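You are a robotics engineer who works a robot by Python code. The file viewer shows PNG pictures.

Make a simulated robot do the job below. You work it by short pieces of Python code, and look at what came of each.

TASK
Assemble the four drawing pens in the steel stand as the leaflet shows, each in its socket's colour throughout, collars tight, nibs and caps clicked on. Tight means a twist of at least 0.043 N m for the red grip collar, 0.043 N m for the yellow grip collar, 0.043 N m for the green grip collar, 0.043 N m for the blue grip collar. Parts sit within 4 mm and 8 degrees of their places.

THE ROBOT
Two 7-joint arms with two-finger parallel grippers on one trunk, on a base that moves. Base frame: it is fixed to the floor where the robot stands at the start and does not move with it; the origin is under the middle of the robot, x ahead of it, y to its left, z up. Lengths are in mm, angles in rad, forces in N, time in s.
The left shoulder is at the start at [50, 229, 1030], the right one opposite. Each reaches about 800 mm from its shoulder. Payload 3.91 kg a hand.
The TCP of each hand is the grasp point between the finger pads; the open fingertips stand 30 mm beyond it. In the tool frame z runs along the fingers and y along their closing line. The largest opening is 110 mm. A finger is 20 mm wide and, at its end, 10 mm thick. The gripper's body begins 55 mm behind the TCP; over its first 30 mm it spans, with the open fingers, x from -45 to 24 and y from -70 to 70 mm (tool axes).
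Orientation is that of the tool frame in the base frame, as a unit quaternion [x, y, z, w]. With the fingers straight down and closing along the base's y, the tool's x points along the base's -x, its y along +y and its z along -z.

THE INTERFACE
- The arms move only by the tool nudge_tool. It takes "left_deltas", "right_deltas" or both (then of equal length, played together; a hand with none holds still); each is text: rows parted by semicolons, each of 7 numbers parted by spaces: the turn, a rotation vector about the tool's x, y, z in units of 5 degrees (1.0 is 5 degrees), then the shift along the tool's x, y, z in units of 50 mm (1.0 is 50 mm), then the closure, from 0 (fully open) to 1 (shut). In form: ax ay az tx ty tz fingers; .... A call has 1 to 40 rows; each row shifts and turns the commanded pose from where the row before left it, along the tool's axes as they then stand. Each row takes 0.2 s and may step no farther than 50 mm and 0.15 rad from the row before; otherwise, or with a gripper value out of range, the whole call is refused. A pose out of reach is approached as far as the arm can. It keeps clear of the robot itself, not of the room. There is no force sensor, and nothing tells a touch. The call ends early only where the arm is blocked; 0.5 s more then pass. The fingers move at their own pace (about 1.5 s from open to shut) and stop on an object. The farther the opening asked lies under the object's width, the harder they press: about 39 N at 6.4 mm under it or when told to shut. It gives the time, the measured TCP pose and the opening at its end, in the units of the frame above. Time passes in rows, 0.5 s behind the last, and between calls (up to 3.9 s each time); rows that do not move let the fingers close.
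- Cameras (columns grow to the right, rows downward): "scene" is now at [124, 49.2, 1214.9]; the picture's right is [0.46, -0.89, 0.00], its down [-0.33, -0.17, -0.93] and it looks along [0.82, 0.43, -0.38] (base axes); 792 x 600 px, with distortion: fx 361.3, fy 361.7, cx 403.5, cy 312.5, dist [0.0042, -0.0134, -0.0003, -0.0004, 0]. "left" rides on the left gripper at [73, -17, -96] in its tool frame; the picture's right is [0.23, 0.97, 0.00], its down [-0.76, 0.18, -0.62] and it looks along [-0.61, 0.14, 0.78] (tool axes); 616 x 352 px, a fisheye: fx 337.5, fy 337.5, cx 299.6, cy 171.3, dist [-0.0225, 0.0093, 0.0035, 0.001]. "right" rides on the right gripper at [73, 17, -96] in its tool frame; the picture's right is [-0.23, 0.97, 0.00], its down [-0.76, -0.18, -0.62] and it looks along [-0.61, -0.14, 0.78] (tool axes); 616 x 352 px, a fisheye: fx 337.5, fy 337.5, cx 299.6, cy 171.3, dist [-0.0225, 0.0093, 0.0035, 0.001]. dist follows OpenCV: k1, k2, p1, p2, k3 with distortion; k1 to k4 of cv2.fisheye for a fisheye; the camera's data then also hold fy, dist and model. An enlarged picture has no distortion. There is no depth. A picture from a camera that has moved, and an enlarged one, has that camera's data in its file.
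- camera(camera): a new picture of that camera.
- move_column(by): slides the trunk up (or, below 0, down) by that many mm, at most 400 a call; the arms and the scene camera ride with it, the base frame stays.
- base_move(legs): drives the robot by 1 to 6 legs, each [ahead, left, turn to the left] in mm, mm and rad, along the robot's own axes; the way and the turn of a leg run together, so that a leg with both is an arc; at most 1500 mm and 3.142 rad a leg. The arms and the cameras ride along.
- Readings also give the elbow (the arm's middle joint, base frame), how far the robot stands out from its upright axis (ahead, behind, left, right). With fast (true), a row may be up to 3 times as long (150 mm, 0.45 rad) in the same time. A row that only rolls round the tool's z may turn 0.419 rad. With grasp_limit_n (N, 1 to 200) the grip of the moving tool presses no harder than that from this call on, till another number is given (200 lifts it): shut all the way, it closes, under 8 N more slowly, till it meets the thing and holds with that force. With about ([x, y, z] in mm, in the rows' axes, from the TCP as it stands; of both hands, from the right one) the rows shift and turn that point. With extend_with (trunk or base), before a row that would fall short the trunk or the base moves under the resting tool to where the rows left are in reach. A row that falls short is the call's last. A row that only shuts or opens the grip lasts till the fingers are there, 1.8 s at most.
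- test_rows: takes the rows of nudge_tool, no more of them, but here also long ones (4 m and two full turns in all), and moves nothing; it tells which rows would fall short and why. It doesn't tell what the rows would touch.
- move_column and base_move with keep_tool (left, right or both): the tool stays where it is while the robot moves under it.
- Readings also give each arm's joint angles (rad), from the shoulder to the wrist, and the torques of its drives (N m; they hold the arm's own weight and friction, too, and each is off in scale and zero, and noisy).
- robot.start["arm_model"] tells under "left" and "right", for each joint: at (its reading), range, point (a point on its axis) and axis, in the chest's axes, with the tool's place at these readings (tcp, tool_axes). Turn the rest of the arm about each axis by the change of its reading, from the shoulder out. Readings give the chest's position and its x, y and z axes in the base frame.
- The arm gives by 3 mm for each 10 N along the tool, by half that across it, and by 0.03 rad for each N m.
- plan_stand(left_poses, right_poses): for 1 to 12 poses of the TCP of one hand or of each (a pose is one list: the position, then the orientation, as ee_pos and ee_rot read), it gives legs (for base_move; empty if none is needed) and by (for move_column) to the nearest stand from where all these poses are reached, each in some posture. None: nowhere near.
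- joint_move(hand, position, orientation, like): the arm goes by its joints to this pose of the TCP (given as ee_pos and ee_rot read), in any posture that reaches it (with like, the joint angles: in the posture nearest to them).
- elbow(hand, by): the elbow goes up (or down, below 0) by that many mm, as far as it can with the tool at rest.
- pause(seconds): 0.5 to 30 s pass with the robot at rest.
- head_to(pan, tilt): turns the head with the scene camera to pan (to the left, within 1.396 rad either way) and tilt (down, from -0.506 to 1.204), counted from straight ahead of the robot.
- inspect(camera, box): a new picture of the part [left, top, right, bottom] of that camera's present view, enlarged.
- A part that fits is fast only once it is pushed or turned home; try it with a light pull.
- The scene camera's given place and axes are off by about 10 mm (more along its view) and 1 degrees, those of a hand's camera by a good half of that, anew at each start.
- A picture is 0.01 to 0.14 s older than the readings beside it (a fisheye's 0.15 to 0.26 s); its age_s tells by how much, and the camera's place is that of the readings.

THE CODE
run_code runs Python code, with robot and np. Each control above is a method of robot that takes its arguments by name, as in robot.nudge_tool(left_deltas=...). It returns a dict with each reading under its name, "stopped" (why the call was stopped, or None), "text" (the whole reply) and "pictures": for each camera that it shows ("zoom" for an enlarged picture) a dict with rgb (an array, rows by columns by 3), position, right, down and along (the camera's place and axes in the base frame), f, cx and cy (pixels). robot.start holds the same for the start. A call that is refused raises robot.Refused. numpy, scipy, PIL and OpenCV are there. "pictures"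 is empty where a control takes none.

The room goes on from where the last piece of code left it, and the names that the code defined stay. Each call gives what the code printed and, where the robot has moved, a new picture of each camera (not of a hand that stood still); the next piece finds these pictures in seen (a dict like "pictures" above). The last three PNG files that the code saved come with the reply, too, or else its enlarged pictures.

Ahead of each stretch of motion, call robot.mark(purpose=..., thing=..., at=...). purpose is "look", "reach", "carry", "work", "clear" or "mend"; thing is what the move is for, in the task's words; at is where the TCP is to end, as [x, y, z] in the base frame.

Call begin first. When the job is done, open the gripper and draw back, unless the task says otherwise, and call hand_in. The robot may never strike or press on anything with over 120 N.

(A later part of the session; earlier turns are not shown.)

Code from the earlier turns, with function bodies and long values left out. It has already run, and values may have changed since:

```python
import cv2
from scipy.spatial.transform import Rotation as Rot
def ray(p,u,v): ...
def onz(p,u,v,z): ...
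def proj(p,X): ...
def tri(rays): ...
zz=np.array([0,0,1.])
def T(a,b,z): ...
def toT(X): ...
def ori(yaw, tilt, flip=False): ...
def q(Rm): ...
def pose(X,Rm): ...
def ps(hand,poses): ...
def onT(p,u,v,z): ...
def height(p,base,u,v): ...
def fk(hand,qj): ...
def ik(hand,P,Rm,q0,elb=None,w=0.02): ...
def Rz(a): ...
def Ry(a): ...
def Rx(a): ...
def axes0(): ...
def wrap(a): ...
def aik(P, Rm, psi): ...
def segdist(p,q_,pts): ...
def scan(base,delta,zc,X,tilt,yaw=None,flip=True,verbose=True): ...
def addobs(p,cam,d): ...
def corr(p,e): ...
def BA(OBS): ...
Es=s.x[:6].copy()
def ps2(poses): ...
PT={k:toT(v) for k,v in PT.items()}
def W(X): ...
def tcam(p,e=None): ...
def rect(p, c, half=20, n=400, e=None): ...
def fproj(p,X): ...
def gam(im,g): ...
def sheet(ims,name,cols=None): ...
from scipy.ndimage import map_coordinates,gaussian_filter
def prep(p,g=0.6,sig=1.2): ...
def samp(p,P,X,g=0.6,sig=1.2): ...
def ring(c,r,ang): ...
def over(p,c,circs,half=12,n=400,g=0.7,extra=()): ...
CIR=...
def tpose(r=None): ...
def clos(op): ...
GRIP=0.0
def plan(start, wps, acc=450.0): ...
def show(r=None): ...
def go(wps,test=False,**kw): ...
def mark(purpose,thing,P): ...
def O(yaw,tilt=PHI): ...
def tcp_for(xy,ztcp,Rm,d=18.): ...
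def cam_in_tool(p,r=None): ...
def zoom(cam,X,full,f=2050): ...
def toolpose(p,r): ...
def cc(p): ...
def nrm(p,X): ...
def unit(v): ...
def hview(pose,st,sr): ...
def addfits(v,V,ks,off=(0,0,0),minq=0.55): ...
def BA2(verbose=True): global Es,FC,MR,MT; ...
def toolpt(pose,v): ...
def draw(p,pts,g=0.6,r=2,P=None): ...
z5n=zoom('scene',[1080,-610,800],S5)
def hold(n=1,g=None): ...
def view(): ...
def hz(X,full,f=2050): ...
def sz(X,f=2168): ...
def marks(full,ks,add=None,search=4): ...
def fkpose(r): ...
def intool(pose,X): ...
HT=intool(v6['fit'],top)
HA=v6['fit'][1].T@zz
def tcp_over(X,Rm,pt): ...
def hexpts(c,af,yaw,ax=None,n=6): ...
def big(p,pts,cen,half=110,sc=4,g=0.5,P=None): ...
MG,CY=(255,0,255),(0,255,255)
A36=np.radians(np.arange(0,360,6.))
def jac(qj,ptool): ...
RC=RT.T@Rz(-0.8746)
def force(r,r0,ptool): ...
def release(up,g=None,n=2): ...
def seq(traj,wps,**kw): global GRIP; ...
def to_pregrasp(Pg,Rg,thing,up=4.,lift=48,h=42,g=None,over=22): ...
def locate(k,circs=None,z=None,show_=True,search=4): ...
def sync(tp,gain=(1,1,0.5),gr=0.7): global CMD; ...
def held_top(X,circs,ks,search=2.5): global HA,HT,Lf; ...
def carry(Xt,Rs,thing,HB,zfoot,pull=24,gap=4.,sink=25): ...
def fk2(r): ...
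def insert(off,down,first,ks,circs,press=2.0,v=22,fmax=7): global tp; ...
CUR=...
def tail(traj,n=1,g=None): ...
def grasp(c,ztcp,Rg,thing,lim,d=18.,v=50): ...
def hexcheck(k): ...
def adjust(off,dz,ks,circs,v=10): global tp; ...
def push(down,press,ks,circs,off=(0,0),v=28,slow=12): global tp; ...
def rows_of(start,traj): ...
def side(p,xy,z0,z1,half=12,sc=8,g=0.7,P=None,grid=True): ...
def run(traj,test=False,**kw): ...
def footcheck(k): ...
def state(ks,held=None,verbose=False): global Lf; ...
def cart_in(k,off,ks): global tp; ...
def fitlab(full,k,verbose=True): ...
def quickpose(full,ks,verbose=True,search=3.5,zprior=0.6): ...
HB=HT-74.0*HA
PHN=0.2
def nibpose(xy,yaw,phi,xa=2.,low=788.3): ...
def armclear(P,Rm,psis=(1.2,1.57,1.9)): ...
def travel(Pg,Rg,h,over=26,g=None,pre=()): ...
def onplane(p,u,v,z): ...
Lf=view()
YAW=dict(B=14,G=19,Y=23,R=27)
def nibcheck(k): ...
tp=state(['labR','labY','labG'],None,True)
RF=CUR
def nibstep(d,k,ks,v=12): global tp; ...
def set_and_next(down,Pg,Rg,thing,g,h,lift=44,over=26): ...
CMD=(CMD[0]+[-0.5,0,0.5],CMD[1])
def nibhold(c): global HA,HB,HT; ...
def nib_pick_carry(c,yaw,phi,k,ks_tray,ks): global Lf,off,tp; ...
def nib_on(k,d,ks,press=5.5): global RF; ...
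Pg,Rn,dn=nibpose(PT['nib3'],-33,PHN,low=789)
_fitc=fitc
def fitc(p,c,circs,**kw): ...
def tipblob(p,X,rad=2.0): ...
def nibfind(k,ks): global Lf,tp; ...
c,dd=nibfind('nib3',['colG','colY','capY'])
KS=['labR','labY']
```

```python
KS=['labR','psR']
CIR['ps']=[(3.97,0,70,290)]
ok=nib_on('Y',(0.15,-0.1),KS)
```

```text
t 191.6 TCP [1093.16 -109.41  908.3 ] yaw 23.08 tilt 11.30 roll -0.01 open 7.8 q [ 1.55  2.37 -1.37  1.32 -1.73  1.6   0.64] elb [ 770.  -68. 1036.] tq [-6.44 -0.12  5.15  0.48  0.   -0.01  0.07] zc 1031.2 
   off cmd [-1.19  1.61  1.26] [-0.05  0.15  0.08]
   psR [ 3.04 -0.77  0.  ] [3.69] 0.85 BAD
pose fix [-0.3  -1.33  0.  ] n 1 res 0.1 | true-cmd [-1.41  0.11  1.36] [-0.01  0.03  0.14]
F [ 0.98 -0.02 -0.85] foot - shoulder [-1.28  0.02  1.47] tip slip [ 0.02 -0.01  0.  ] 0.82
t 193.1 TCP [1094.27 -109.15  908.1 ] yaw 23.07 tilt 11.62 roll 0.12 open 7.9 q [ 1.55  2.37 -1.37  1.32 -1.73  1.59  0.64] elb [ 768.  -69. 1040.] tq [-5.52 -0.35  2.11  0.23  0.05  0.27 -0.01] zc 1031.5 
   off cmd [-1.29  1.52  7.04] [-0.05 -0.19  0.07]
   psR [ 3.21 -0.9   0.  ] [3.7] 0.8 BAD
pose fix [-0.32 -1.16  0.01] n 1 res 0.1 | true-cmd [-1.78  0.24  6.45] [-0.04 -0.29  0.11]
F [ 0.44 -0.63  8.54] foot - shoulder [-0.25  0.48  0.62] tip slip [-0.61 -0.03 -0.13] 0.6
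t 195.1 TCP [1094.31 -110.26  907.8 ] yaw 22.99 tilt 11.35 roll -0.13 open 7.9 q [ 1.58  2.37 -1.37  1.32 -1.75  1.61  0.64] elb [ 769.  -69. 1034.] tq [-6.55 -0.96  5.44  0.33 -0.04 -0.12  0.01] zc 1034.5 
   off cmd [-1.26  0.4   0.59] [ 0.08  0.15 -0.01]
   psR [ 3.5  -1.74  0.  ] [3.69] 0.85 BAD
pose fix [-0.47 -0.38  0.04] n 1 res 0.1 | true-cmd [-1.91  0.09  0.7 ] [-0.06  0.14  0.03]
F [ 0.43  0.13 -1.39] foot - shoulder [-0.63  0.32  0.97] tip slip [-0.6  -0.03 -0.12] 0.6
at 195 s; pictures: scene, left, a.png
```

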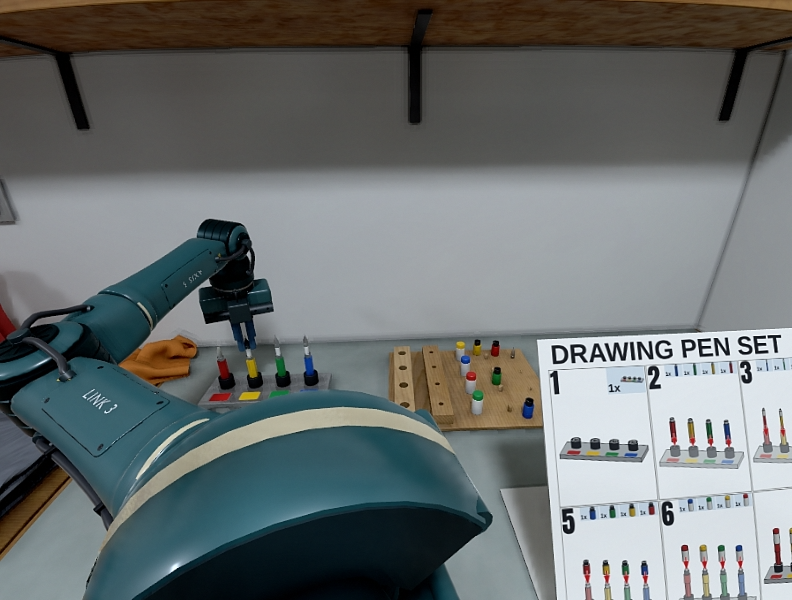

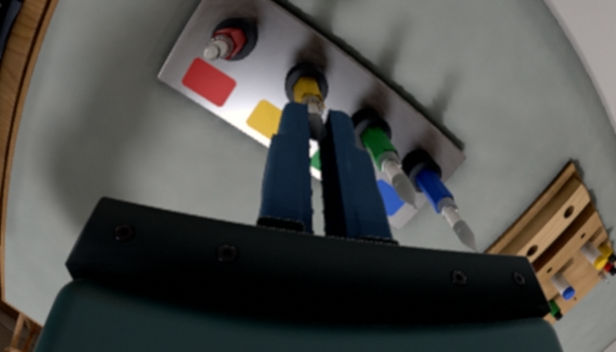

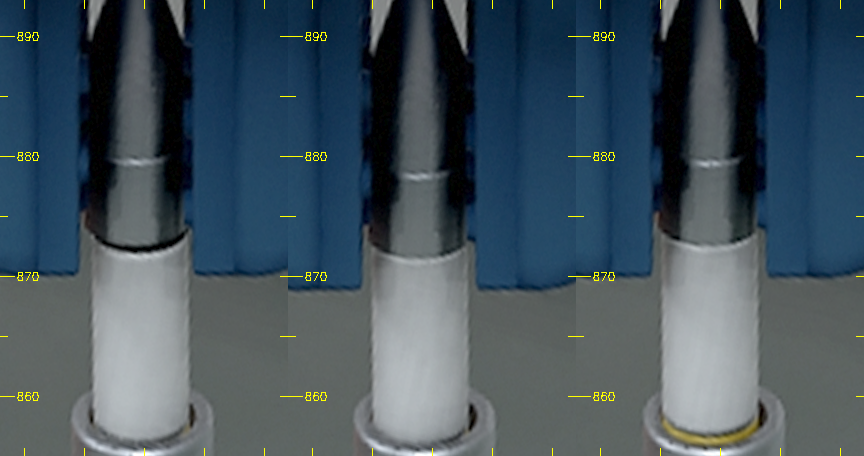

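```python
CMD=(CMD[0]+[-0.7,0.3,0.3],CMD[1])
Pg,Rn,dn=nibpose(PT['nib4'],-30,0.33,low=789,xa=-1.);print(Pg,armclear(Pg,Rn),armclear(Pg+[0,0,64],Rn))
r=set_and_next(1.0,Pg,Rn,'fourth nib',clos(18),38)
if r is not None: c,dd=nibfind('nib4',['colR','colY','capY'])
```

```text
[1157.25 -655.72  820.62] [(1.2, 144, array([ 1.76,  1.11, -2.1 ,  0.75, -1.37,  1.08,  0.41])), (1.57, 150, array([ 1.46,  1.14, -1.49,  0.75, -1.72,  1.22,  0.41])), (1.9, 150, array([ 1.2 ,  1.1 , -0.95,  0.75, -2.02,  1.34,  0.37]))] [(1.2, 146, array([ 1.98,  1.09, -2.27,  0.74, -1.33,  1.18,  0.39])), (1.57, 148, array([ 1.7 ,  1.14, -1.67,  0.74, -1.67,  1.32,  0.4 ])), (1.9, 146, array([ 1.43,  1.12, -1.12,  0.74, -1.97,  1.44,  0.37]))]
t 196.0 TCP [1094.79 -109.94  908.  ] yaw 22.98 tilt 11.31 roll -0.03 open 18.1 q [ 1.58  2.36 -1.37  1.31 -1.75  1.61  0.64] elb [ 772.  -73. 1037.] tq [-6.4  -1.18  5.35  0.9  -0.05 -0.09  0.05] zc 1034.5 
   off cmd [-0.07  0.43  1.49] [-0.04  0.15 -0.02]
t 200.8 TCP [1156.49 -655.06  859.1 ] yaw -29.80 tilt 18.55 roll -0.02 open 18.1 q [ 1.38  1.13 -1.16  0.75 -1.92  1.37  0.39] elb [ 904. -402. 1014.] tq [11.16  1.78  3.77  1.44 -0.06 -0.25  0.02] zc 1032.3 
   off cmd [-0.76  0.65  0.48] [0.2 0.3 0.2]
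pose fix [ 1.56 -0.47  0.33] n 3 res 4.0 | true-cmd [0.63 0.01 0.76] [0.2  0.29 0.19]
base [1164.63 -660.39  786.7 ] 0.95 tip [1164.5  -660.26  814.2 ] moved [-0.21 -0.29  0.  ]
at 201 s; pictures: scene, left, c.png
```

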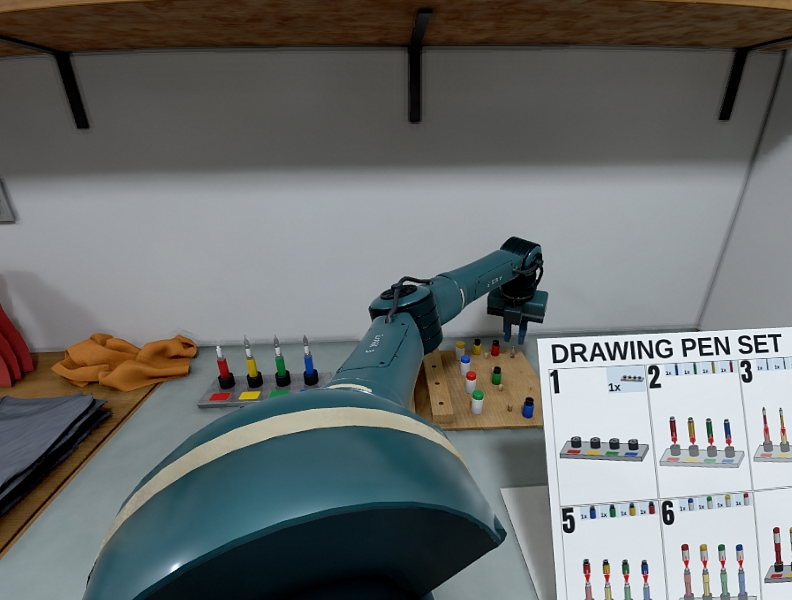

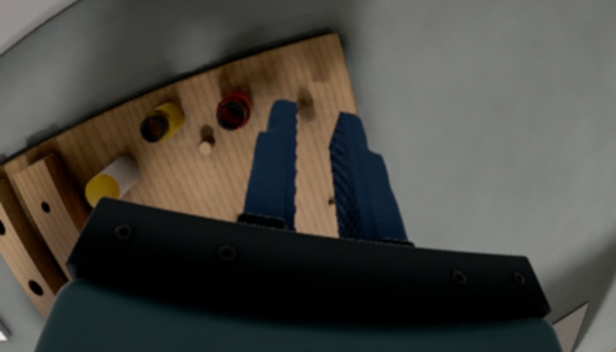

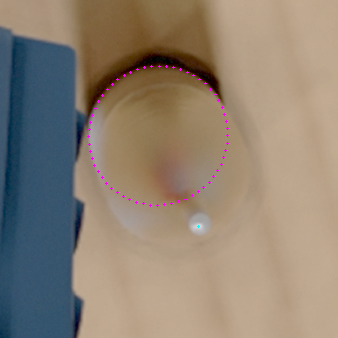

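```python
YAW['R']=17
if dd<1.2: nib_pick_carry(c,-30,0.33,'R',['colR','colY'],['labG','labB'])
```

```text
t 203.8 TCP [1156.58 -653.67  819.4 ] yaw -30.25 tilt 18.54 roll -0.09 open 7.8 q [ 1.29  1.13 -1.16  0.75 -1.89  1.29  0.39] elb [ 902. -399.  999.] tq [11.03  2.92  3.43  1.19 -0.13 -0.29 -0.03] zc 1032.3 
   off cmd [-0.46  2.33 -1.22] [ 0.26  0.27 -0.25]
pose fix [ 1.29 -1.21  0.91] n 2 res 4.1 | true-cmd [ 0.45  0.86 -0.49] [ 0.22  0.2  -0.29]
base [1165.16 -659.63  786.7 ] 0.57 tip [1164.86 -659.45  814.2 ] 0.88 HB [-2.32  0.05 34.71] HT [ 6.2  -0.    8.35]
t 210.3 TCP [1093.32  -52.58  919.2 ] yaw 17.10 tilt 18.72 roll 0.00 open 7.8 q [ 1.66  2.46 -1.3   1.3  -1.85  1.56  0.39] elb [ 746.  -56. 1017.] tq [-7.65 -1.8   5.08  1.45 -0.11 -0.31  0.04] zc 1030.9 
   off cmd [0.65 1.51 0.61] [-0.06  0.18  0.1 ]
   labG [ 2.53 -2.57  0.  ] (23.4, 35.7) 657 BAD
   labB [1.03 0.09 0.  ] (23.4, 35.7) 826 
pose fix [-0.95 -0.02  0.07] n 1 res 0.1 | true-cmd [-0.51  1.42  0.97] [-0.1   0.15  0.06]
foot - spigot top [-0.6   1.37  5.95] foot fit [ 0.05 -0.05  0.2 ] 0.43
at 210 s; pictures: scene, left, b.png, a.png
```

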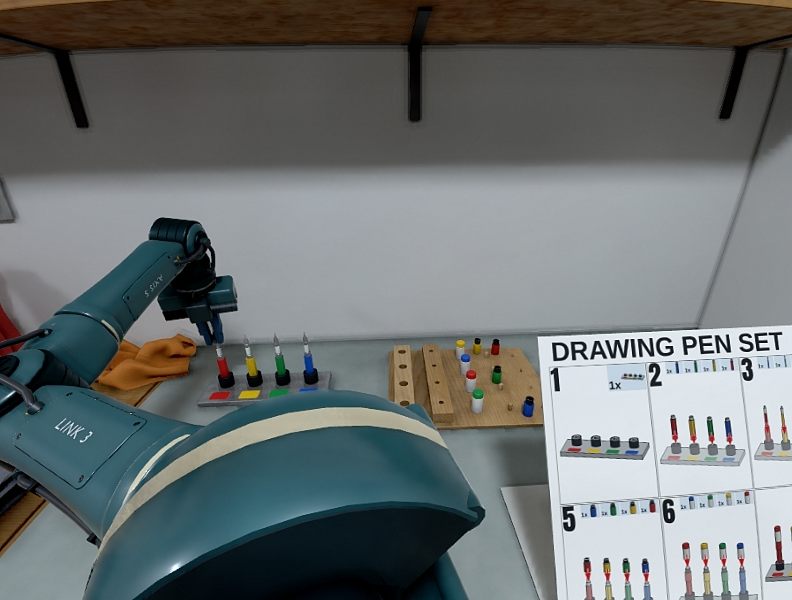

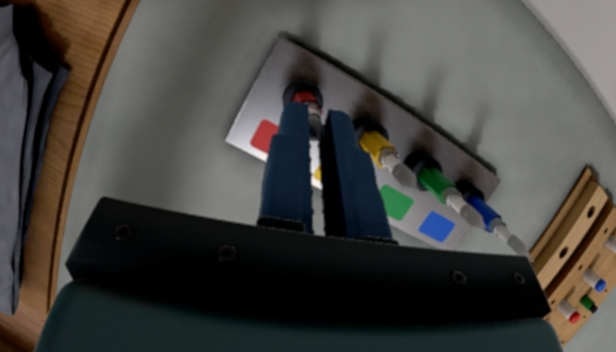

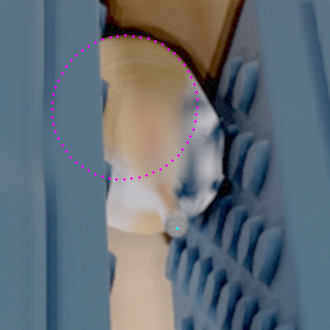

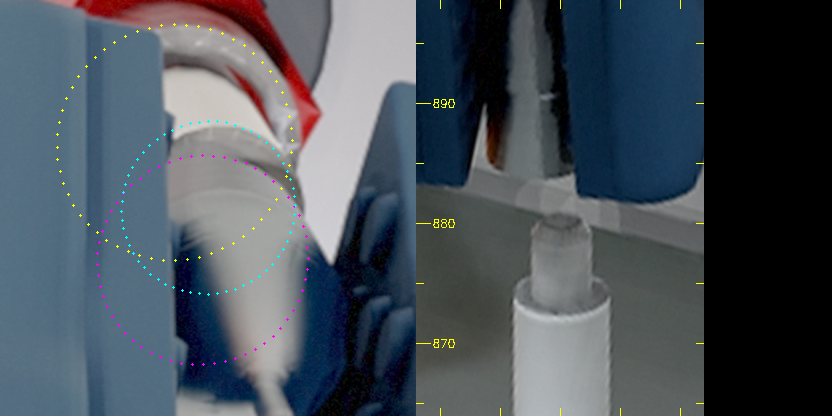

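```python
adjust((-0.35,1.15),3.7,['labB'],None)
off=nibcheck('R')
```

```text
t 211.8 TCP [1092.32  -53.55  916.  ] yaw 16.99 tilt 18.73 roll -0.01 open 7.8 q [ 1.66  2.46 -1.31  1.31 -1.85  1.55  0.4 ] elb [ 748.  -56. 1017.] tq [-7.59 -1.76  5.54  1.5  -0.08 -0.26  0.06] zc 1030.9 
   off cmd [-0.7   1.68  1.11] [-0.04  0.18 -0.01]
pose fix [ 0.33 -1.14  0.24] n 1 res 0.2 | true-cmd [-0.82  0.34  1.06] [-0.05  0.15 -0.04]
asked [ 0.35 -1.15 -3.7 ] got [ 0.04 -2.23 -3.61]
foot - spigot top [-0.55 -0.85  2.34] foot fit [ 0.07 -0.    0.2 ] 0.4
at 212 s; pictures: scene, left, a.png
```

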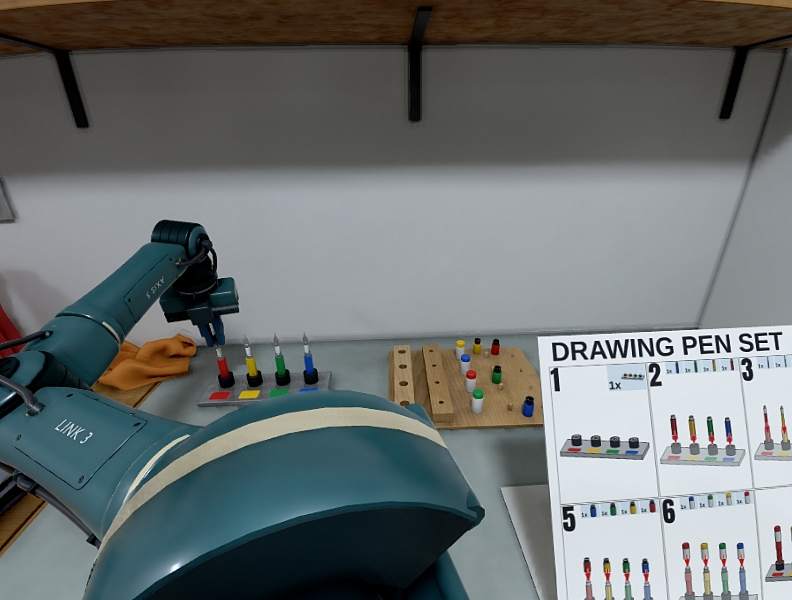

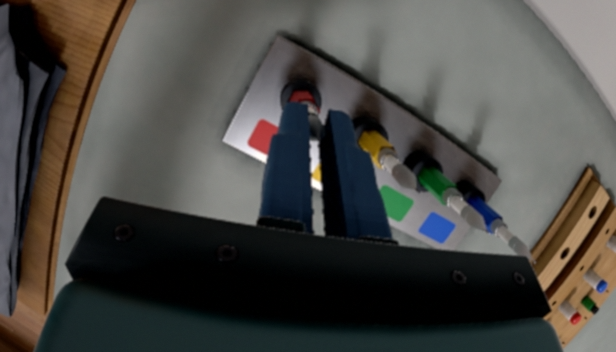

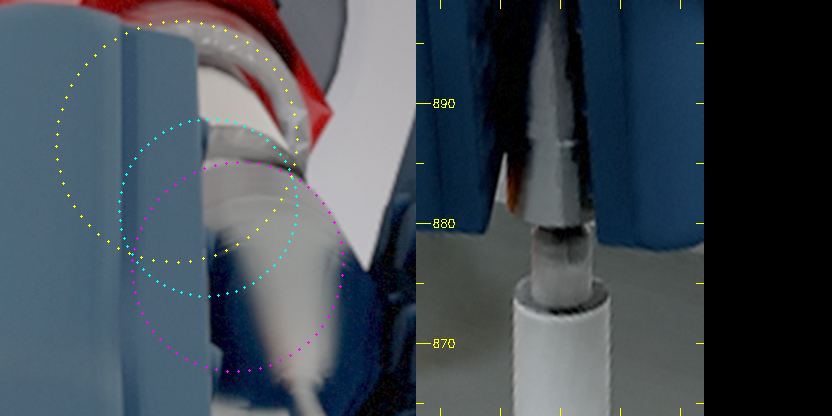

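```python
def nib_on(k,d,ks,press=6):
    global RF
    RF=CUR;X=PT['ps'+k+'o'];down=toolpt(tp,HB)[2]-X[2]
    F,im=nibstep((d[0],d[1],-(down-0.5)),k,ks)
    e=toolpt(tp,HB)-X
    if e[2]>3.2 or F[2]>8: print('NOT ON');sheet([im],'a.png');return False
    e=toolpt(tp,HB)-PT['pb'+k+'o'];mark('work','click the nib on',CMD[0]-[0,0,1])
    dz=press+max(0,e[2]-15.6-1)
    F,im2=nibstep((-0.5*e[0]+0.3,-0.5*e[1],-dz),k,ks,v=10)
    mark('work','light pull on the nib',CMD[0]+[0,0,8])
    F,im3=nibstep((0,0,dz+1.5),k,ks,v=20);sheet([im,im2,im3],'a.png');return True
ok=nib_on('R',(0.35,0.35),['labB'])
```

```text
t 213.7 TCP [1093.39  -54.81  908.7 ] yaw 17.00 tilt 18.98 roll -0.04 open 7.8 q [ 1.67  2.46 -1.33  1.31 -1.86  1.54  0.4 ] elb [ 745.  -60. 1014.] tq [-8.   -1.09  5.09  1.6  -0.03 -0.15  0.05] zc 1030.9 
   off cmd [0.02 0.07 1.65] [ 0.06 -0.06 -0.  ]
pose fix [-0.25 -0.75  0.23] n 1 res 0.1 | true-cmd [-0.34 -0.45  1.5 ] [ 0.01  0.01 -0.06]
F [ 0.49 -0.06  0.63] foot - shoulder [ 0.35 -1.25  0.96] tip slip [0.06 0.11 0.02] 0.8
t 215.2 TCP [1093.62  -53.37  906.9 ] yaw 16.89 tilt 19.24 roll -0.08 open 7.8 q [ 1.67  2.46 -1.34  1.31 -1.86  1.52  0.4 ] elb [ 745.  -54. 1011.] tq [-5.94 -1.45  1.67  0.83  0.07  0.14  0.08] zc 1029.3 
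   off cmd [0.08 0.84 5.85] [ 0.18 -0.29 -0.11]
pose fix [-0.37 -0.81  0.26] n 1 res 0.1 | true-cmd [-0.47 -0.42  5.87] [ 0.07 -0.34 -0.08]
F [-1.83 -0.51 11.66] foot - shoulder [ 0.59 -0.53 -0.61] tip slip [0.16 0.23 0.06] 0.72
t 216.4 TCP [1093.97  -51.88  908.4 ] yaw 16.87 tilt 18.95 roll 0.05 open 7.8 q [ 1.67  2.46 -1.34  1.3  -1.85  1.53  0.4 ] elb [ 748.  -53. 1016.] tq [-7.85 -2.18  5.13  1.36 -0.3  -0.42  0.  ] zc 1030.5 
   off cmd [ 0.43  2.33 -0.15] [-0.04 -0.05 -0.13]
pose fix [-0.59 -0.5   0.2 ] n 1 res 0.1 | true-cmd [-0.06  1.52 -0.12] [-0.06 -0.06 -0.07]
F [-1.31 -0.83  1.15] foot - shoulder [0.84 1.34 0.84] tip slip [0.2  0.26 0.07] 0.72
at 216 s; pictures: scene, left, a.png
```

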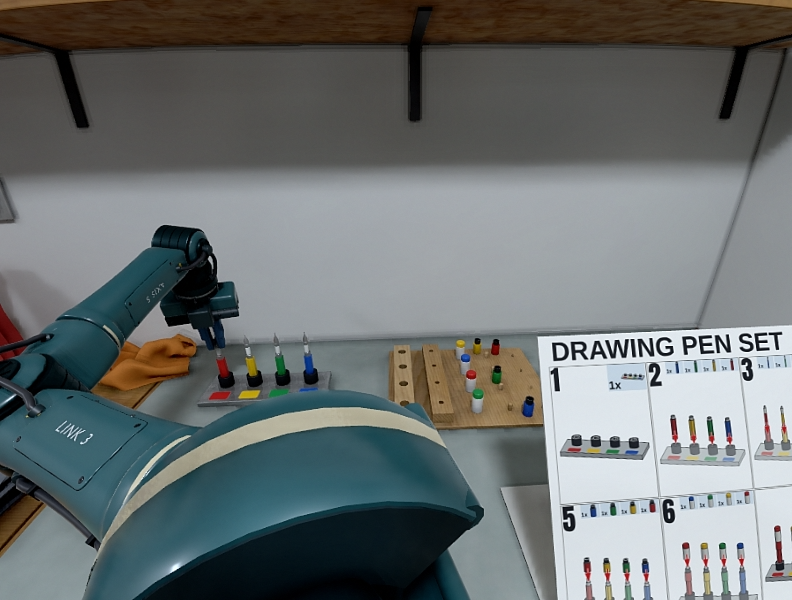

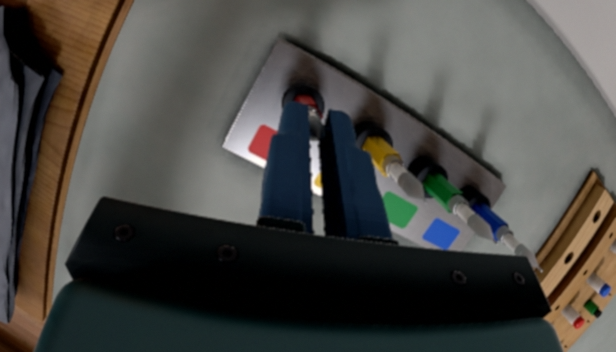

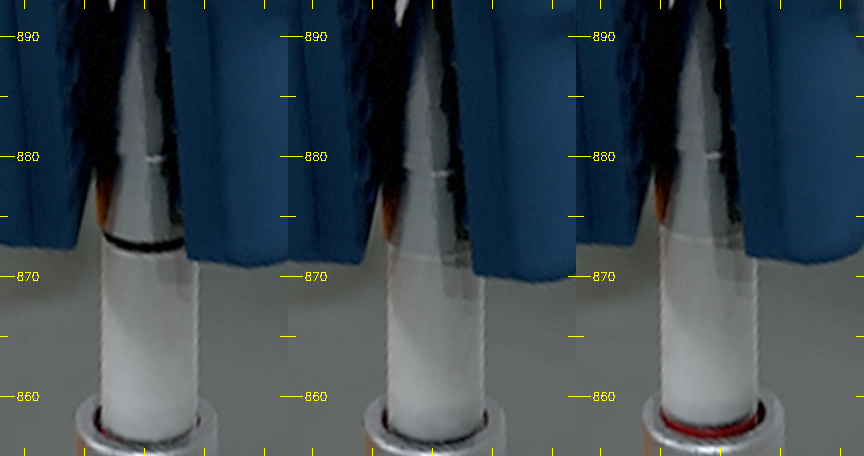

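```python
def yawof(R): return np.arctan2(R[0,1],-R[1,1])
def plan(start,wps,acc=450.):
    # as before; a waypoint may give 'turn' (deg, about the vertical, from the waypoint before) to pick the way round
    Ps=[start[0]]+[np.array(w['P'],float) for w in wps];Rs=[start[1]];gs=[GRIP];ys=[yawof(start[1])]
    for w in wps:
        Rs.append(w.get('R',Rs[-1]));gs.append(w.get('g',gs[-1]));t=np.radians(w.get('turn',0.))
        ys.append(ys[-1]+t+wrap(yawof(Rs[-1])-ys[-1]-t))
    Q=[Rz(-y)@R for y,R in zip(ys,Rs)];rv=np.array([Rot.from_matrix(Q[0].T@R).as_rotvec() for R in Q]);n=len(wps)
    L=[max(np.linalg.norm(Ps[i+1]-Ps[i]),290*np.hypot(ys[i+1]-ys[i],np.linalg.norm(rv[i+1]-rv[i])),1e-3) for i in range(n)]
    S=np.r_[0,np.cumsum(L)];s=np.linspace(0,S[-1],2500);Y=np.c_[np.array(Ps),rv,ys,gs]
    lin=lambda t:np.stack([np.interp(t,S,Y[:,k]) for k in range(8)],-1)
    Z=lin(s)
    for i in range(1,n):
        b=min(wps[i-1].get('blend',0),L[i-1]*0.95 if i==1 else L[i-1]/2,L[i]*0.95 if i==n-1 else L[i]/2)
        if b>0:
            m=np.abs(s-S[i])<b;t=((s[m]-S[i]+b)/(2*b))[:,None]
            Z[m,:7]=((1-t)**2*lin(S[i]-b)+2*t*(1-t)*Y[i]+t**2*lin(S[i]+b))[:,:7]
    seg=np.clip(np.searchsorted(S,s,side='right')-1,0,n-1);v=np.array([wps[k].get('v',200.) for k in seg],float);ds=s[1]-s[0]
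    v[0]=v[-1]=min(8.,v.min())
    for i in range(1,len(s)): v[i]=min(v[i],np.sqrt(v[i-1]**2+2*acc*ds))
    for i in range(len(s)-2,-1,-1): v[i]=min(v[i],np.sqrt(v[i+1]**2+2*acc*0.7*ds))
    t=np.r_[0,np.cumsum(2*ds/(v[1:]+v[:-1]))];N=max(1,int(np.ceil(t[-1]/0.2-0.1)));out=[]
    for tk in np.linspace(0,t[-1],N+1)[1:]:
        z=np.array([np.interp(tk,t,Z[:,k]) for k in range(8)]);out.append((z[:3],Rz(z[6])@Q[0]@Rot.from_rotvec(z[3:6]).as_matrix(),z[7]))
    return out
C0=np.array([367.4,-343.4,1031.])
def qat(P,Rm,psi=1.55):
    s=[x for x in aik(RC.T@(np.array(P)-C0),RC.T@Rm,psi) if x[5]>0 and x[0]>0];return s[0] if s else None
J0={}
for k in 'RYGB':
    P=np.r_[PT['sk'+k+'o'][:2],886];x=qat(P,O(0,0));J0[k]=x[6];print(k,x,'heading for j7=2.85:',np.degrees(2.85-x[6]).round(),qat(P+[0,0,70],O(0,0)))
for k,y,ph in (('colB',60,0),('colG',0,0),('colR',-27,0.33),('colY',-5,0.33)):
    Rm=O(y,ph);P=tcp_for(PT[k+'o'],821,Rm,18 if ph else 0);print(k,PT[k+'o'],armclear(P,Rm)[1:2])
# the pegs
for i,(u,v) in enumerate([(444,483),(389,364),(340,261),(301,173)]): print(onz(tcam(z5n,Es),u,v,797.5))
```

```text
R [ 1.44  2.23 -1.45  0.83 -1.52  1.63 -0.09] heading for j7=2.85: 168.0 [ 1.24  2.21 -1.25  0.73 -1.48  1.75 -0.14]
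Y [ 1.44  2.24 -1.45  1.04 -1.51  1.63  0.11] heading for j7=2.85: 157.0 [ 1.25  2.23 -1.24  0.96 -1.45  1.74  0.07]
G [ 1.43  2.22 -1.43  1.18 -1.51  1.63  0.28] heading for j7=2.85: 147.0 [ 1.24  2.22 -1.21  1.11 -1.44  1.74  0.25]
B [ 1.42  2.16 -1.41  1.28 -1.5   1.63  0.43] heading for j7=2.85: 139.0 [ 1.22  2.17 -1.17  1.21 -1.42  1.74  0.41]
colB [ 971.   -620.84  820.3 ] [(1.57, 169, array([ 1.41,  1.39, -1.44,  1.52, -1.6 ,  1.54,  2.49]))]
colG [1071.82 -594.34  820.28] [(1.57, 189, array([ 1.44,  1.34, -1.46,  1.11, -1.59,  1.54,  1.08]))]
colR [1180.65 -624.15  820.31] [(1.57, 163, array([ 1.44,  1.21, -1.47,  0.75, -1.72,  1.22,  0.4 ]))]
colY [1189.27 -583.83  820.31] [(1.57, 174, array([ 1.42,  1.26, -1.45,  0.81, -1.83,  1.29,  0.8 ]))]
[ 985.76 -594.19  797.5 ]
[1045.74 -596.24  797.5 ]
[1106.5  -597.83  797.5 ]
[1166.46 -600.46  797.5 ]
at 216 s; pictures: none, as the robot has not moved
```

```python
CMD=(CMD[0]+[0,0.4,0],CMD[1])
Rk=O(60,0);Pg=tcp_for(PT['colBo'],821,Rk,0)
r=set_and_next(1.5,Pg,Rk,'blue grip collar',clos(30),37)
COLTOP=[(6.73,0,-100,100),(5.2,0,0,360)]
if r is not None:
    Lf=view();tp=quickpose(Lf,['colG','capR','capG'],zprior=0.8)
    c=locate('colB',COLTOP)
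```

```text
t 217.3 TCP [1093.85  -52.38  906.2 ] yaw 16.87 tilt 18.95 roll 0.05 open 29.8 q [ 1.67  2.46 -1.34  1.3  -1.86  1.53  0.4 ] elb [ 746.  -56. 1013.] tq [-7.23 -2.03  4.93  1.53 -0.14 -0.35  0.04] zc 1030.5 
   off cmd [ 0.32  1.43 -0.85] [-0.04 -0.05 -0.13]
t 222.2 TCP [ 971.83 -619.57  858.3 ] yaw 59.88 tilt 0.11 roll 0.08 open 29.8 q [ 1.21  1.37 -1.09  1.52 -1.65  1.69  2.48] elb [ 910. -327. 1012.] tq [8.42 3.26 5.41 0.41 0.05 0.01 0.02] zc 1033.4 
   off cmd [0.84 1.27 0.3 ] [-0.11 -0.03 -0.12]
   colG [-0.82  1.17  0.  ] [6.81] 0.87 
   capR [-2.8 -3.2  0. ] [8.74] 0.07 BAD
   capG [-2.98  1.91  0.  ] [9.27] 0.21 BAD
pose fix [ 0.56 -1.    0.41] n 1 res 0.1 | true-cmd [1.18 0.17 0.07] [-0.08 -0.1  -0.08]
found colB [ 971.13 -621.08  820.3 ] moved [ 0.13 -0.24  0.  ] [6.71 5.12] 0.71
at 222 s; pictures: scene, left, a.png
```

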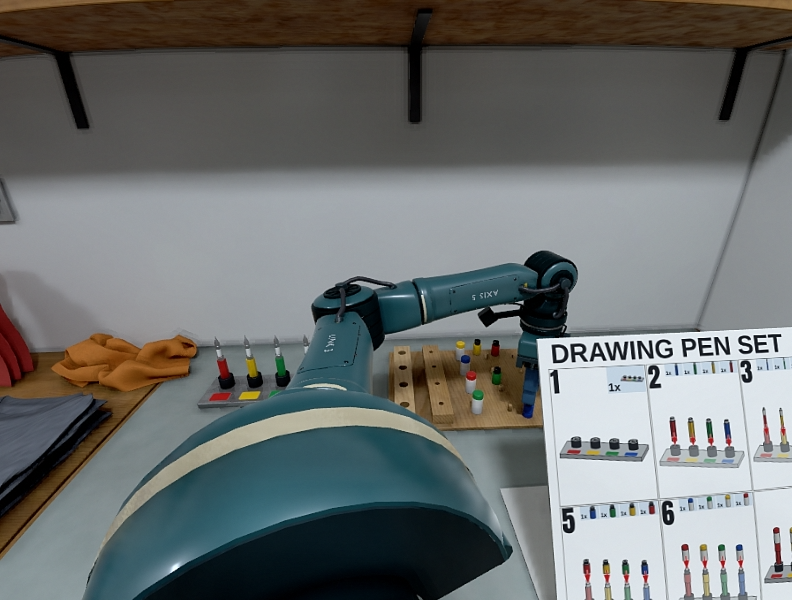

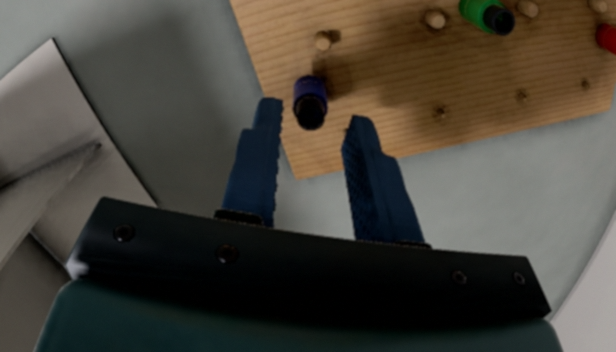

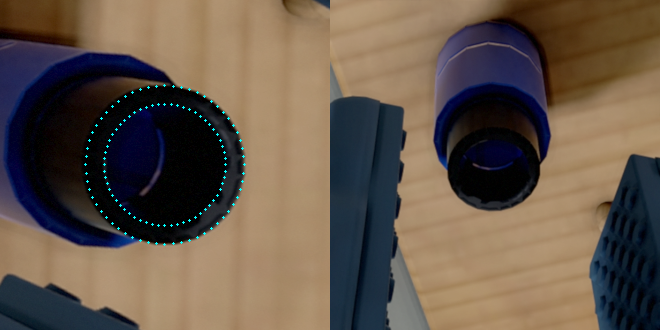

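```python
COLTOP=[(6.72,0,-100,100),(5.14,0,0,360)]
sync(tp,(0.6,0.6,0.4),0)
r=grasp(c,821,Rk,'blue grip collar',12,d=0,v=45)
p,cg=held_top(c,COLTOP,['colG'],search=2)
HB=HT-33.8*HA
def colcheck(k):
    X=PT['pb'+k+'o'];bot=toolpt(tp,HB)
    z=hz((bot+X)/2,Lf,1800);zs=sz(X+[0,0,25],3300)
    t=fitc(z,X,[(5.85,0,110,250)],search=1.0);b=fitc(z,bot,[(8.8,0,125,235)],search=0.8)
    print('foot - barrel top',bot-X,'rim fit',t[0]-X,t[2],'foot fit',b[0]-bot,b[2])
    pts=[(ring(bot,8.85,A36),MG),(ring(X,5.85,A36),CY),(ring(X-[0,0,46.3],13.7,A36),CY),(ring(toolpt(tp,HT),6.72,A36),(255,255,0))]
    sheet([big(z,pts,(bot+X)/2,230,1.0),side(zs,X,845,921,25,6)],'a.png');return bot-X
if 16<r['left_opening']<19:
    Rk=O(135,0)
    r=carry(np.r_[PT['pbBo'][:2],896],Rk,'blue grip collar',HB,922,pull=16,gap=4,sink=45)
    print(r['text'].split('left joints')[1][:70])
    tp=state(['labG','labY','labB','labR'],COLTOP,True)
    off=colcheck('B')
```

```text
t 225.3 TCP [ 969.79 -620.18  820.3 ] yaw 59.88 tilt 0.11 roll 0.08 open 17.3 q [ 1.13  1.38 -1.12  1.53 -1.66  1.58  2.49] elb [ 910. -326. 1007.] tq [8.67 4.08 5.55 0.75 0.02 0.05 0.02] zc 1033.4 
   off cmd [-1.33  0.9  -0.7 ] [-0.11 -0.03 -0.12]
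pose fix [ 0.41 -0.82  0.26] n 1 res 0.1 | true-cmd [-1.59  0.6  -0.94] [-0.07 -0.08 -0.05]
held [ 969.57 -620.65  820.3 ] moved [-1.56  0.43  0.  ] [6.71 5.04] 0.76 HT [-0.13  0.12 -0.24]
t 230.4 TCP [1099.69 -218.73  932.9 ] yaw 134.80 tilt 0.49 roll 0.28 open 17.3 q [ 1.15  2.19 -1.25  1.24 -1.34  1.62  2.75] elb [ 817. -121. 1105.] tq [-2.61  5.53  4.82 -0.93 -0.01  0.05 -0.02] zc 1031.1 
   off cmd [-0.22  0.56 -0.66] [ 0.48  0.09 -0.2 ]
 allow a turn about the tool's z of: [5.76, -0.175]
trunk travel left 
code61:5: RuntimeWarning: invalid value encountered in divide
  d=((ch-gray)@(ref-gray))/((ref-gray)@(ref-gray));res=np.linalg.norm(ch-gray-d[...,None]*(ref-gray),axis=-1)
   labG [-0.84  0.4   0.  ] (47.8, 47.8) 2304 BAD
   labY [-1.05  0.34  0.  ] (47.8, 47.8) 2304 BAD
   labB [ 0.21 -1.6   0.  ] (23.6, 36.0) 740 BAD
   labR [-1.12  0.36  0.  ] (47.8, 47.8) 2304 BAD
pose fix [0. 0. 0.] n 0 res None | true-cmd [-0.74  0.18 -0.49] [ 0.42  0.04 -0.25]
held top [1099.34 -219.12  933.31] fit 0.59 slip in tool [-0.12  0.07 -0.  ]
foot - barrel top [-0.77  0.43 41.11] rim fit [-0.41 -0.52  0.  ] 0.94 foot fit [0.03 0.14 0.  ] 0.71
at 230 s; pictures: scene, left, a.png
```

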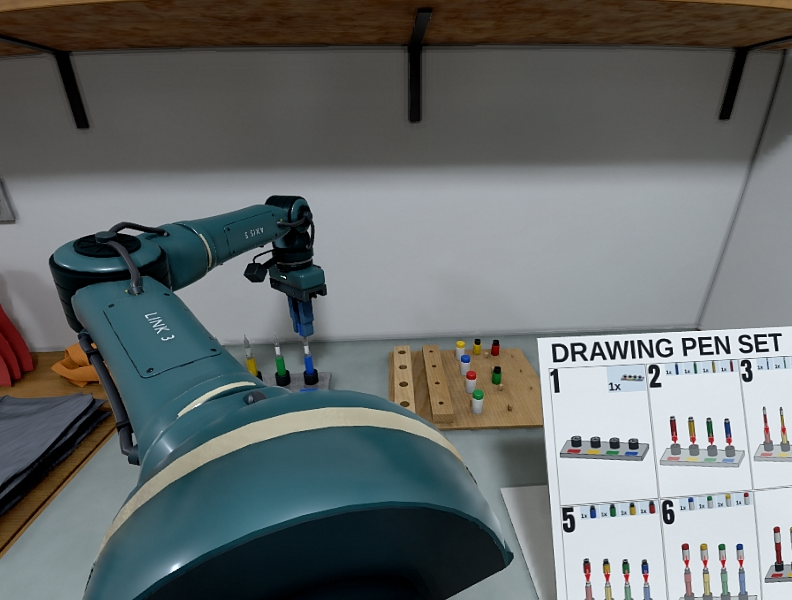

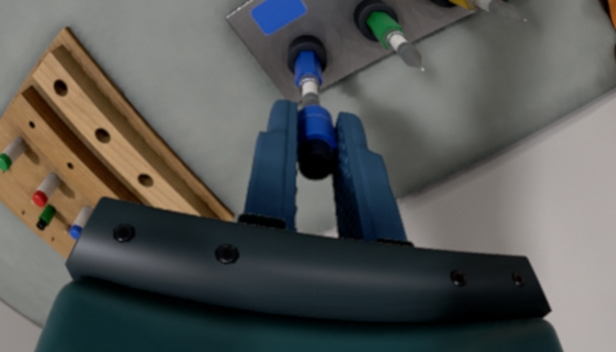

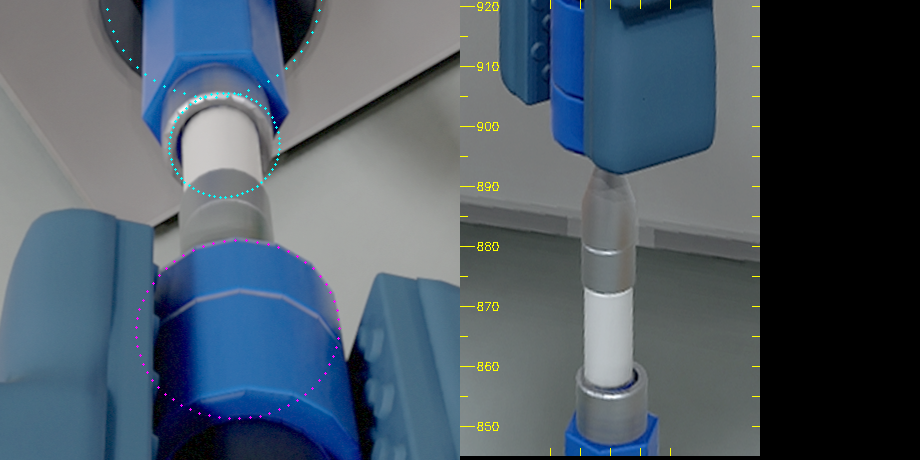

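```python
def colpose(k):
    global tp,Lf
    Lf=view();X=PT['pb'+k+'o'];tp=Lf['tool'];return tp
def level(tp):
    ax=tp[1]@HA;return Rot.from_rotvec(np.cross(ax,zz)).as_matrix()
dR=level(tp);print(np.degrees(Rot.from_matrix(dR).as_rotvec()))
Rn_=dR@CMD[1];P1=CMD[0]+(CMD[1]@HB-Rn_@HB)+[0.3,-0.7,0]
RF=CUR
run(tail(plan(CMD,[dict(P=P1-[0,0,8],R=Rn_,v=25),dict(P=P1-[0,0,32],v=35),dict(P=P1-[0,0,38],v=18)]),1))
colpose('B');print(force(CUR,RF,HB),tp[0]-CMD[0],np.degrees(Rot.from_matrix(level(tp)).as_rotvec()))
def colcheck2(k):
    X=PT['pb'+k+'o'];bot=toolpt(tp,HB);S=PT['sk'+k+'o']
    z=hz((bot+S)/2+[0,0,10],Lf,1600);zs=sz(X+[0,0,5],3300)
    t=fitc(z,S,[(13.75,0,100,260)],search=1.5);b=fitc(z,bot,[(8.8,0,125,235)],search=0.8)
    print('foot - barrel top',bot-X,'socket fit',t[0]-S,t[2],'foot fit',b[0]-bot,b[2],'=> off',(b[0]-t[0])[:2])
    pts=[(ring(b[0],8.85,A36),MG),(ring(X+t[0]-S,5.85,A36),CY),(ring(t[0],13.7,A36),CY)]
    sheet([big(z,pts,(bot+S)/2,200,1.1),side(zs,X,835,890,25,8)],'a.png');return b[0]-t[0]
off=colcheck2('B')
```

```text
[-0.36 -0.13  0.  ]
t 232.5 TCP [1099.49 -219.63  895.1 ] yaw 134.69 tilt 0.16 roll -0.13 open 17.3 q [ 1.2   2.19 -1.38  1.28 -1.33  1.52  2.76] elb [ 815. -117. 1096.] tq [-2.86  4.67  5.07 -1.42  0.06  0.1   0.  ] zc 1031.1 
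   off cmd [-0.64  0.14 -0.46] [ 0.34  0.28 -0.31]
[ 0.17  0.3  -0.12] [-1.47 -0.02 -0.8 ] [ 0.14 -0.18  0.  ]
foot - barrel top [-1.29 -0.56  2.8 ] socket fit [ 0.1  -0.75  0.  ] 0.75 foot fit [-0.35  0.24  0.  ] 0.86 => off [-1.74  0.42]
at 233 s; pictures: scene, left, a.png
```

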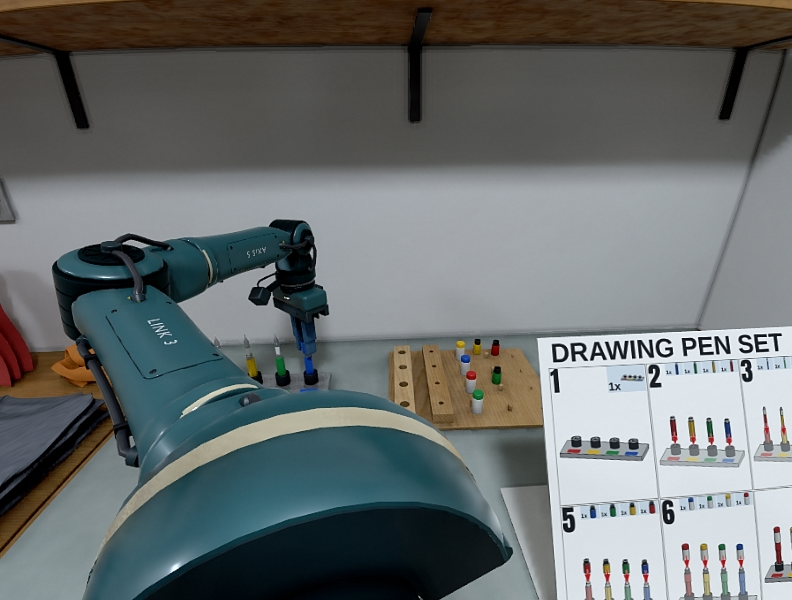

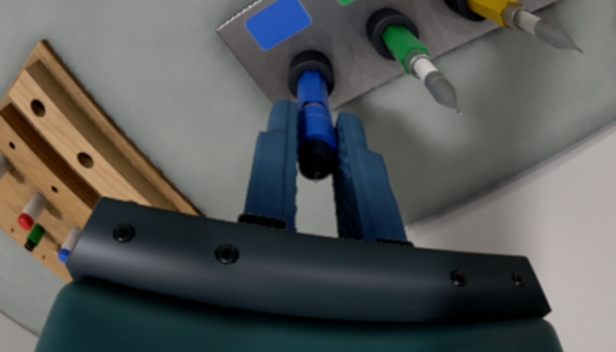

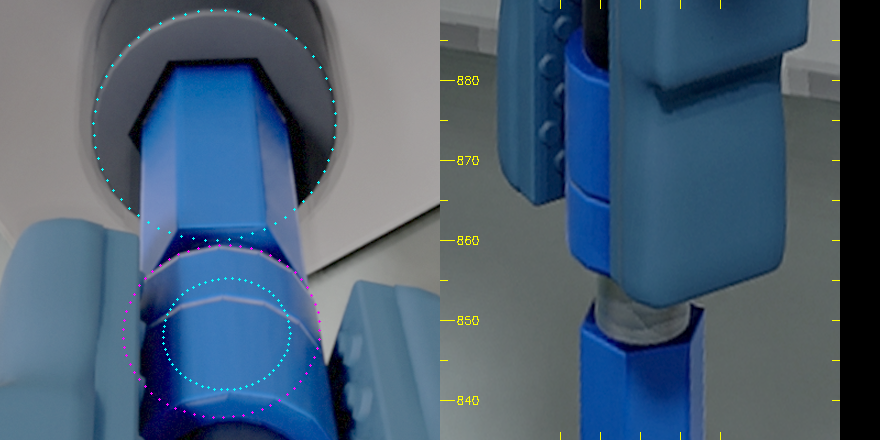

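```python
run(tail(plan(CMD,[dict(P=CMD[0]+[1.1,-0.3,-1],v=8),dict(P=CMD[0]+[1.1,-0.3,-7],v=12)]),1))
colpose('B');print('F',force(CUR,RF,HB),tp[0]-CMD[0])
off=colcheck2('B')
X=toolpt(tp,HT);z=hz(X,Lf);cc_=fitc(z,X,COLTOP[:1],search=0.8);print(intool(tp,cc_[0])-HT,cc_[2])
```

```text
t 234.0 TCP [1100.11 -218.04  887.7 ] yaw 134.69 tilt 0.11 roll -0.11 open 17.3 q [ 1.23  2.18 -1.4   1.27 -1.35  1.52  2.76] elb [ 818. -118. 1089.] tq [-2.95  4.72  4.99 -1.12 -0.07  0.05  0.02] zc 1032.8 
   off cmd [-1.12  2.03 -0.86] [ 0.27  0.19 -0.31]
F [-0.2  -0.    0.38] [-1.45  1.53 -0.92]
foot - barrel top [-0.16  0.67 -4.32] socket fit [-0.67  0.29  0.  ] 0.75 foot fit [ 0.03 -0.04  0.  ] 0.82 => off [0.54 0.34]
[ 0.02  0.02 -0.  ] 0.84
at 234 s; pictures: scene, left, a.png
```

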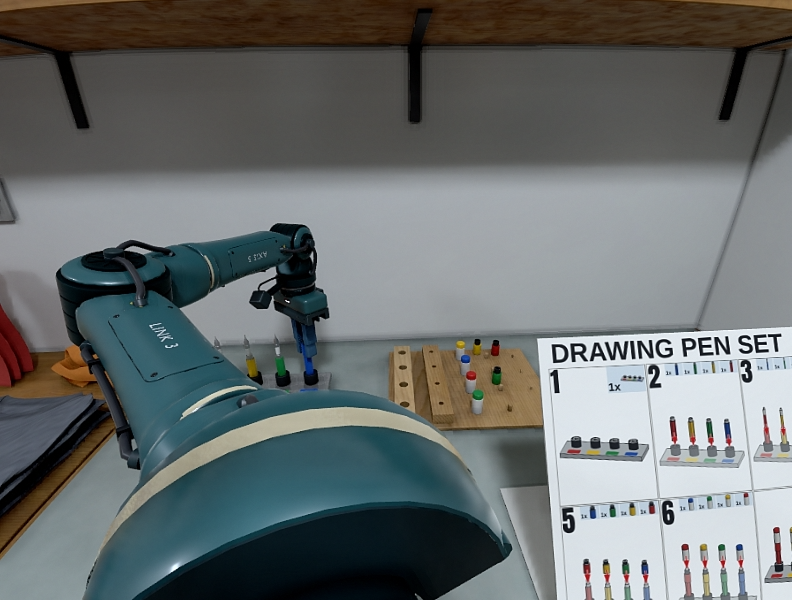

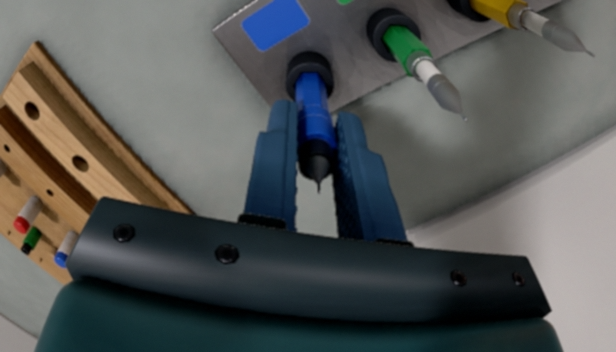

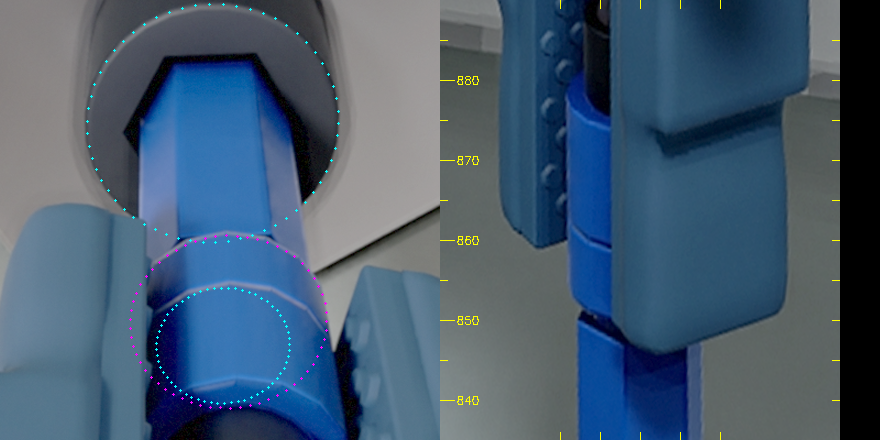

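```python
def colstate(k,show_=True):
    colpose(k);F=force(CUR,RF,HB)
    X=toolpt(tp,HT);z=hz(X,Lf);c=fitc(z,X,COLTOP[:1],search=1.5)
    print('F',F,'read-cmd',tp[0]-CMD[0],'top slip',intool(tp,c[0])-HT,c[2],'foot',toolpt(tp,HB)-PT['pb'+k+'o'])
    zs=sz(PT['pb'+k+'o']+[0,0,5],3300);return F,side(zs,PT['pb'+k+'o'],835,890,22,8),z
run(tail(plan(CMD,[dict(P=CMD[0]+[-0.2,-0.2,-4],v=10)]),1))
F,im,z=colstate('B');sheet([im,cv2.resize(gam(z['rgb'],0.6),(440,440))],'a.png')
```

```text
t 235.1 TCP [1101.53 -220.24  887.3 ] yaw 134.91 tilt 0.23 roll 0.04 open 17.3 q [ 1.23  2.18 -1.41  1.28 -1.35  1.51  2.77] elb [ 818. -118. 1089.] tq [-3.28  2.53  3.03 -0.3   0.29 -0.02 -0.01] zc 1033.2 
   off cmd [0.5  0.04 2.74] [ 0.23 -0.06 -0.09]
F [0.1  1.57 8.1 ] read-cmd [-0.72  0.23  2.67] top slip [-0.12 -0.02  0.  ] 0.8 foot [ 0.51 -0.81 -4.73]
at 235 s; pictures: scene, a.png
```

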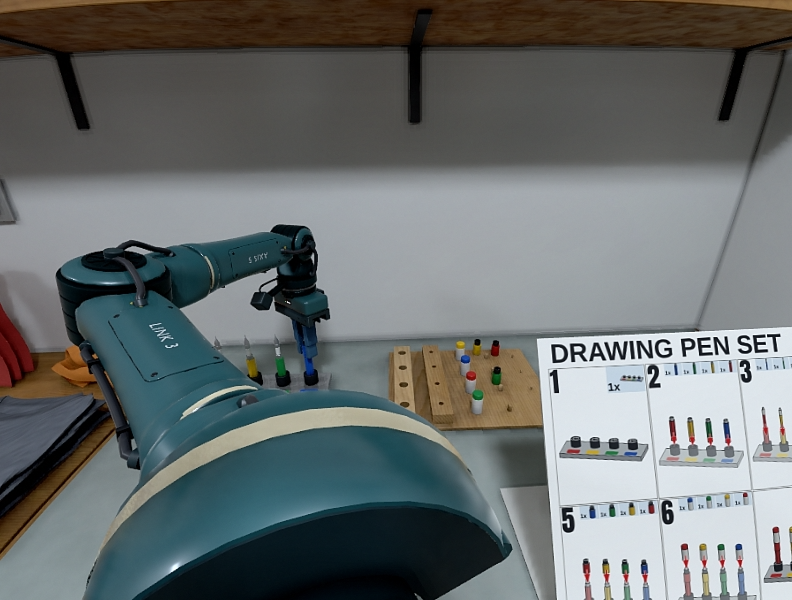

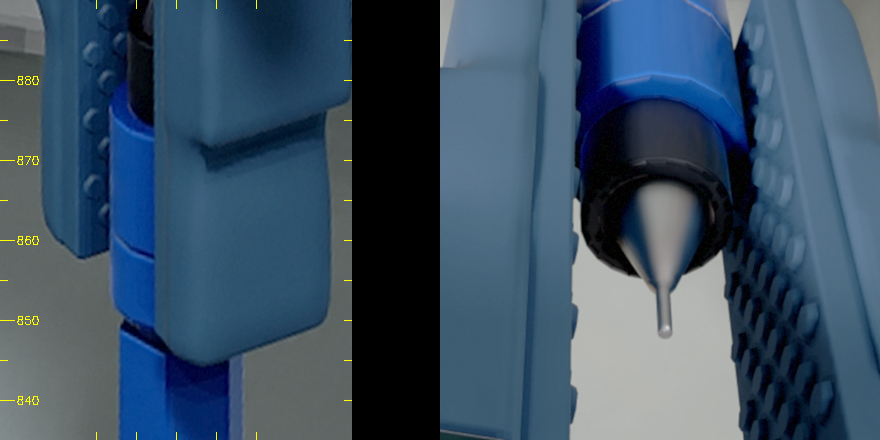

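```python
def rolltraj(deg,rate=0.3,feed=0.):
    n=max(2,int(np.ceil(abs(np.radians(deg))/rate))+1);w=np.ones(n);w[0]=w[-1]=0.5;s=np.cumsum(w)/w.sum()
    return [(CMD[0]-[0,0,feed*x],CMD[1]@Rz(np.radians(deg)*x),GRIP) for x in s]
run(rolltraj(325),test=True)
mark('work','screw the blue grip collar tight',CMD[0]-[0,0,1])
run(tail(rolltraj(120),1))
F,im2,z2=colstate('B');sheet([im,im2,cv2.resize(gam(z['rgb'],0.6),(440,440))[:,44:396],cv2.resize(gam(z2['rgb'],0.6),(440,440))[:,44:396]],'a.png')
```

```text
20 rows; every row is in reach
t 237.4 TCP [1099.37 -218.47  886.9 ] yaw 15.04 tilt 0.57 roll 0.48 open 17.3 q [ 1.33  2.18 -1.41  1.29 -1.43  1.57  0.69] elb [ 816. -111. 1071.] tq [-3.22  2.13  3.44 -0.17  0.2  -0.06  0.03] zc 1033.0 
   off cmd [-1.66  1.8   2.34] [-0.02 -0.3   0.04]
F [-0.22  1.74  7.32] read-cmd [-2.04  1.57  2.14] top slip [-0.15  0.02 -0.  ] 0.82 foot [-0.93  0.31 -5.26]
at 237 s; pictures: scene, left, a.png
```

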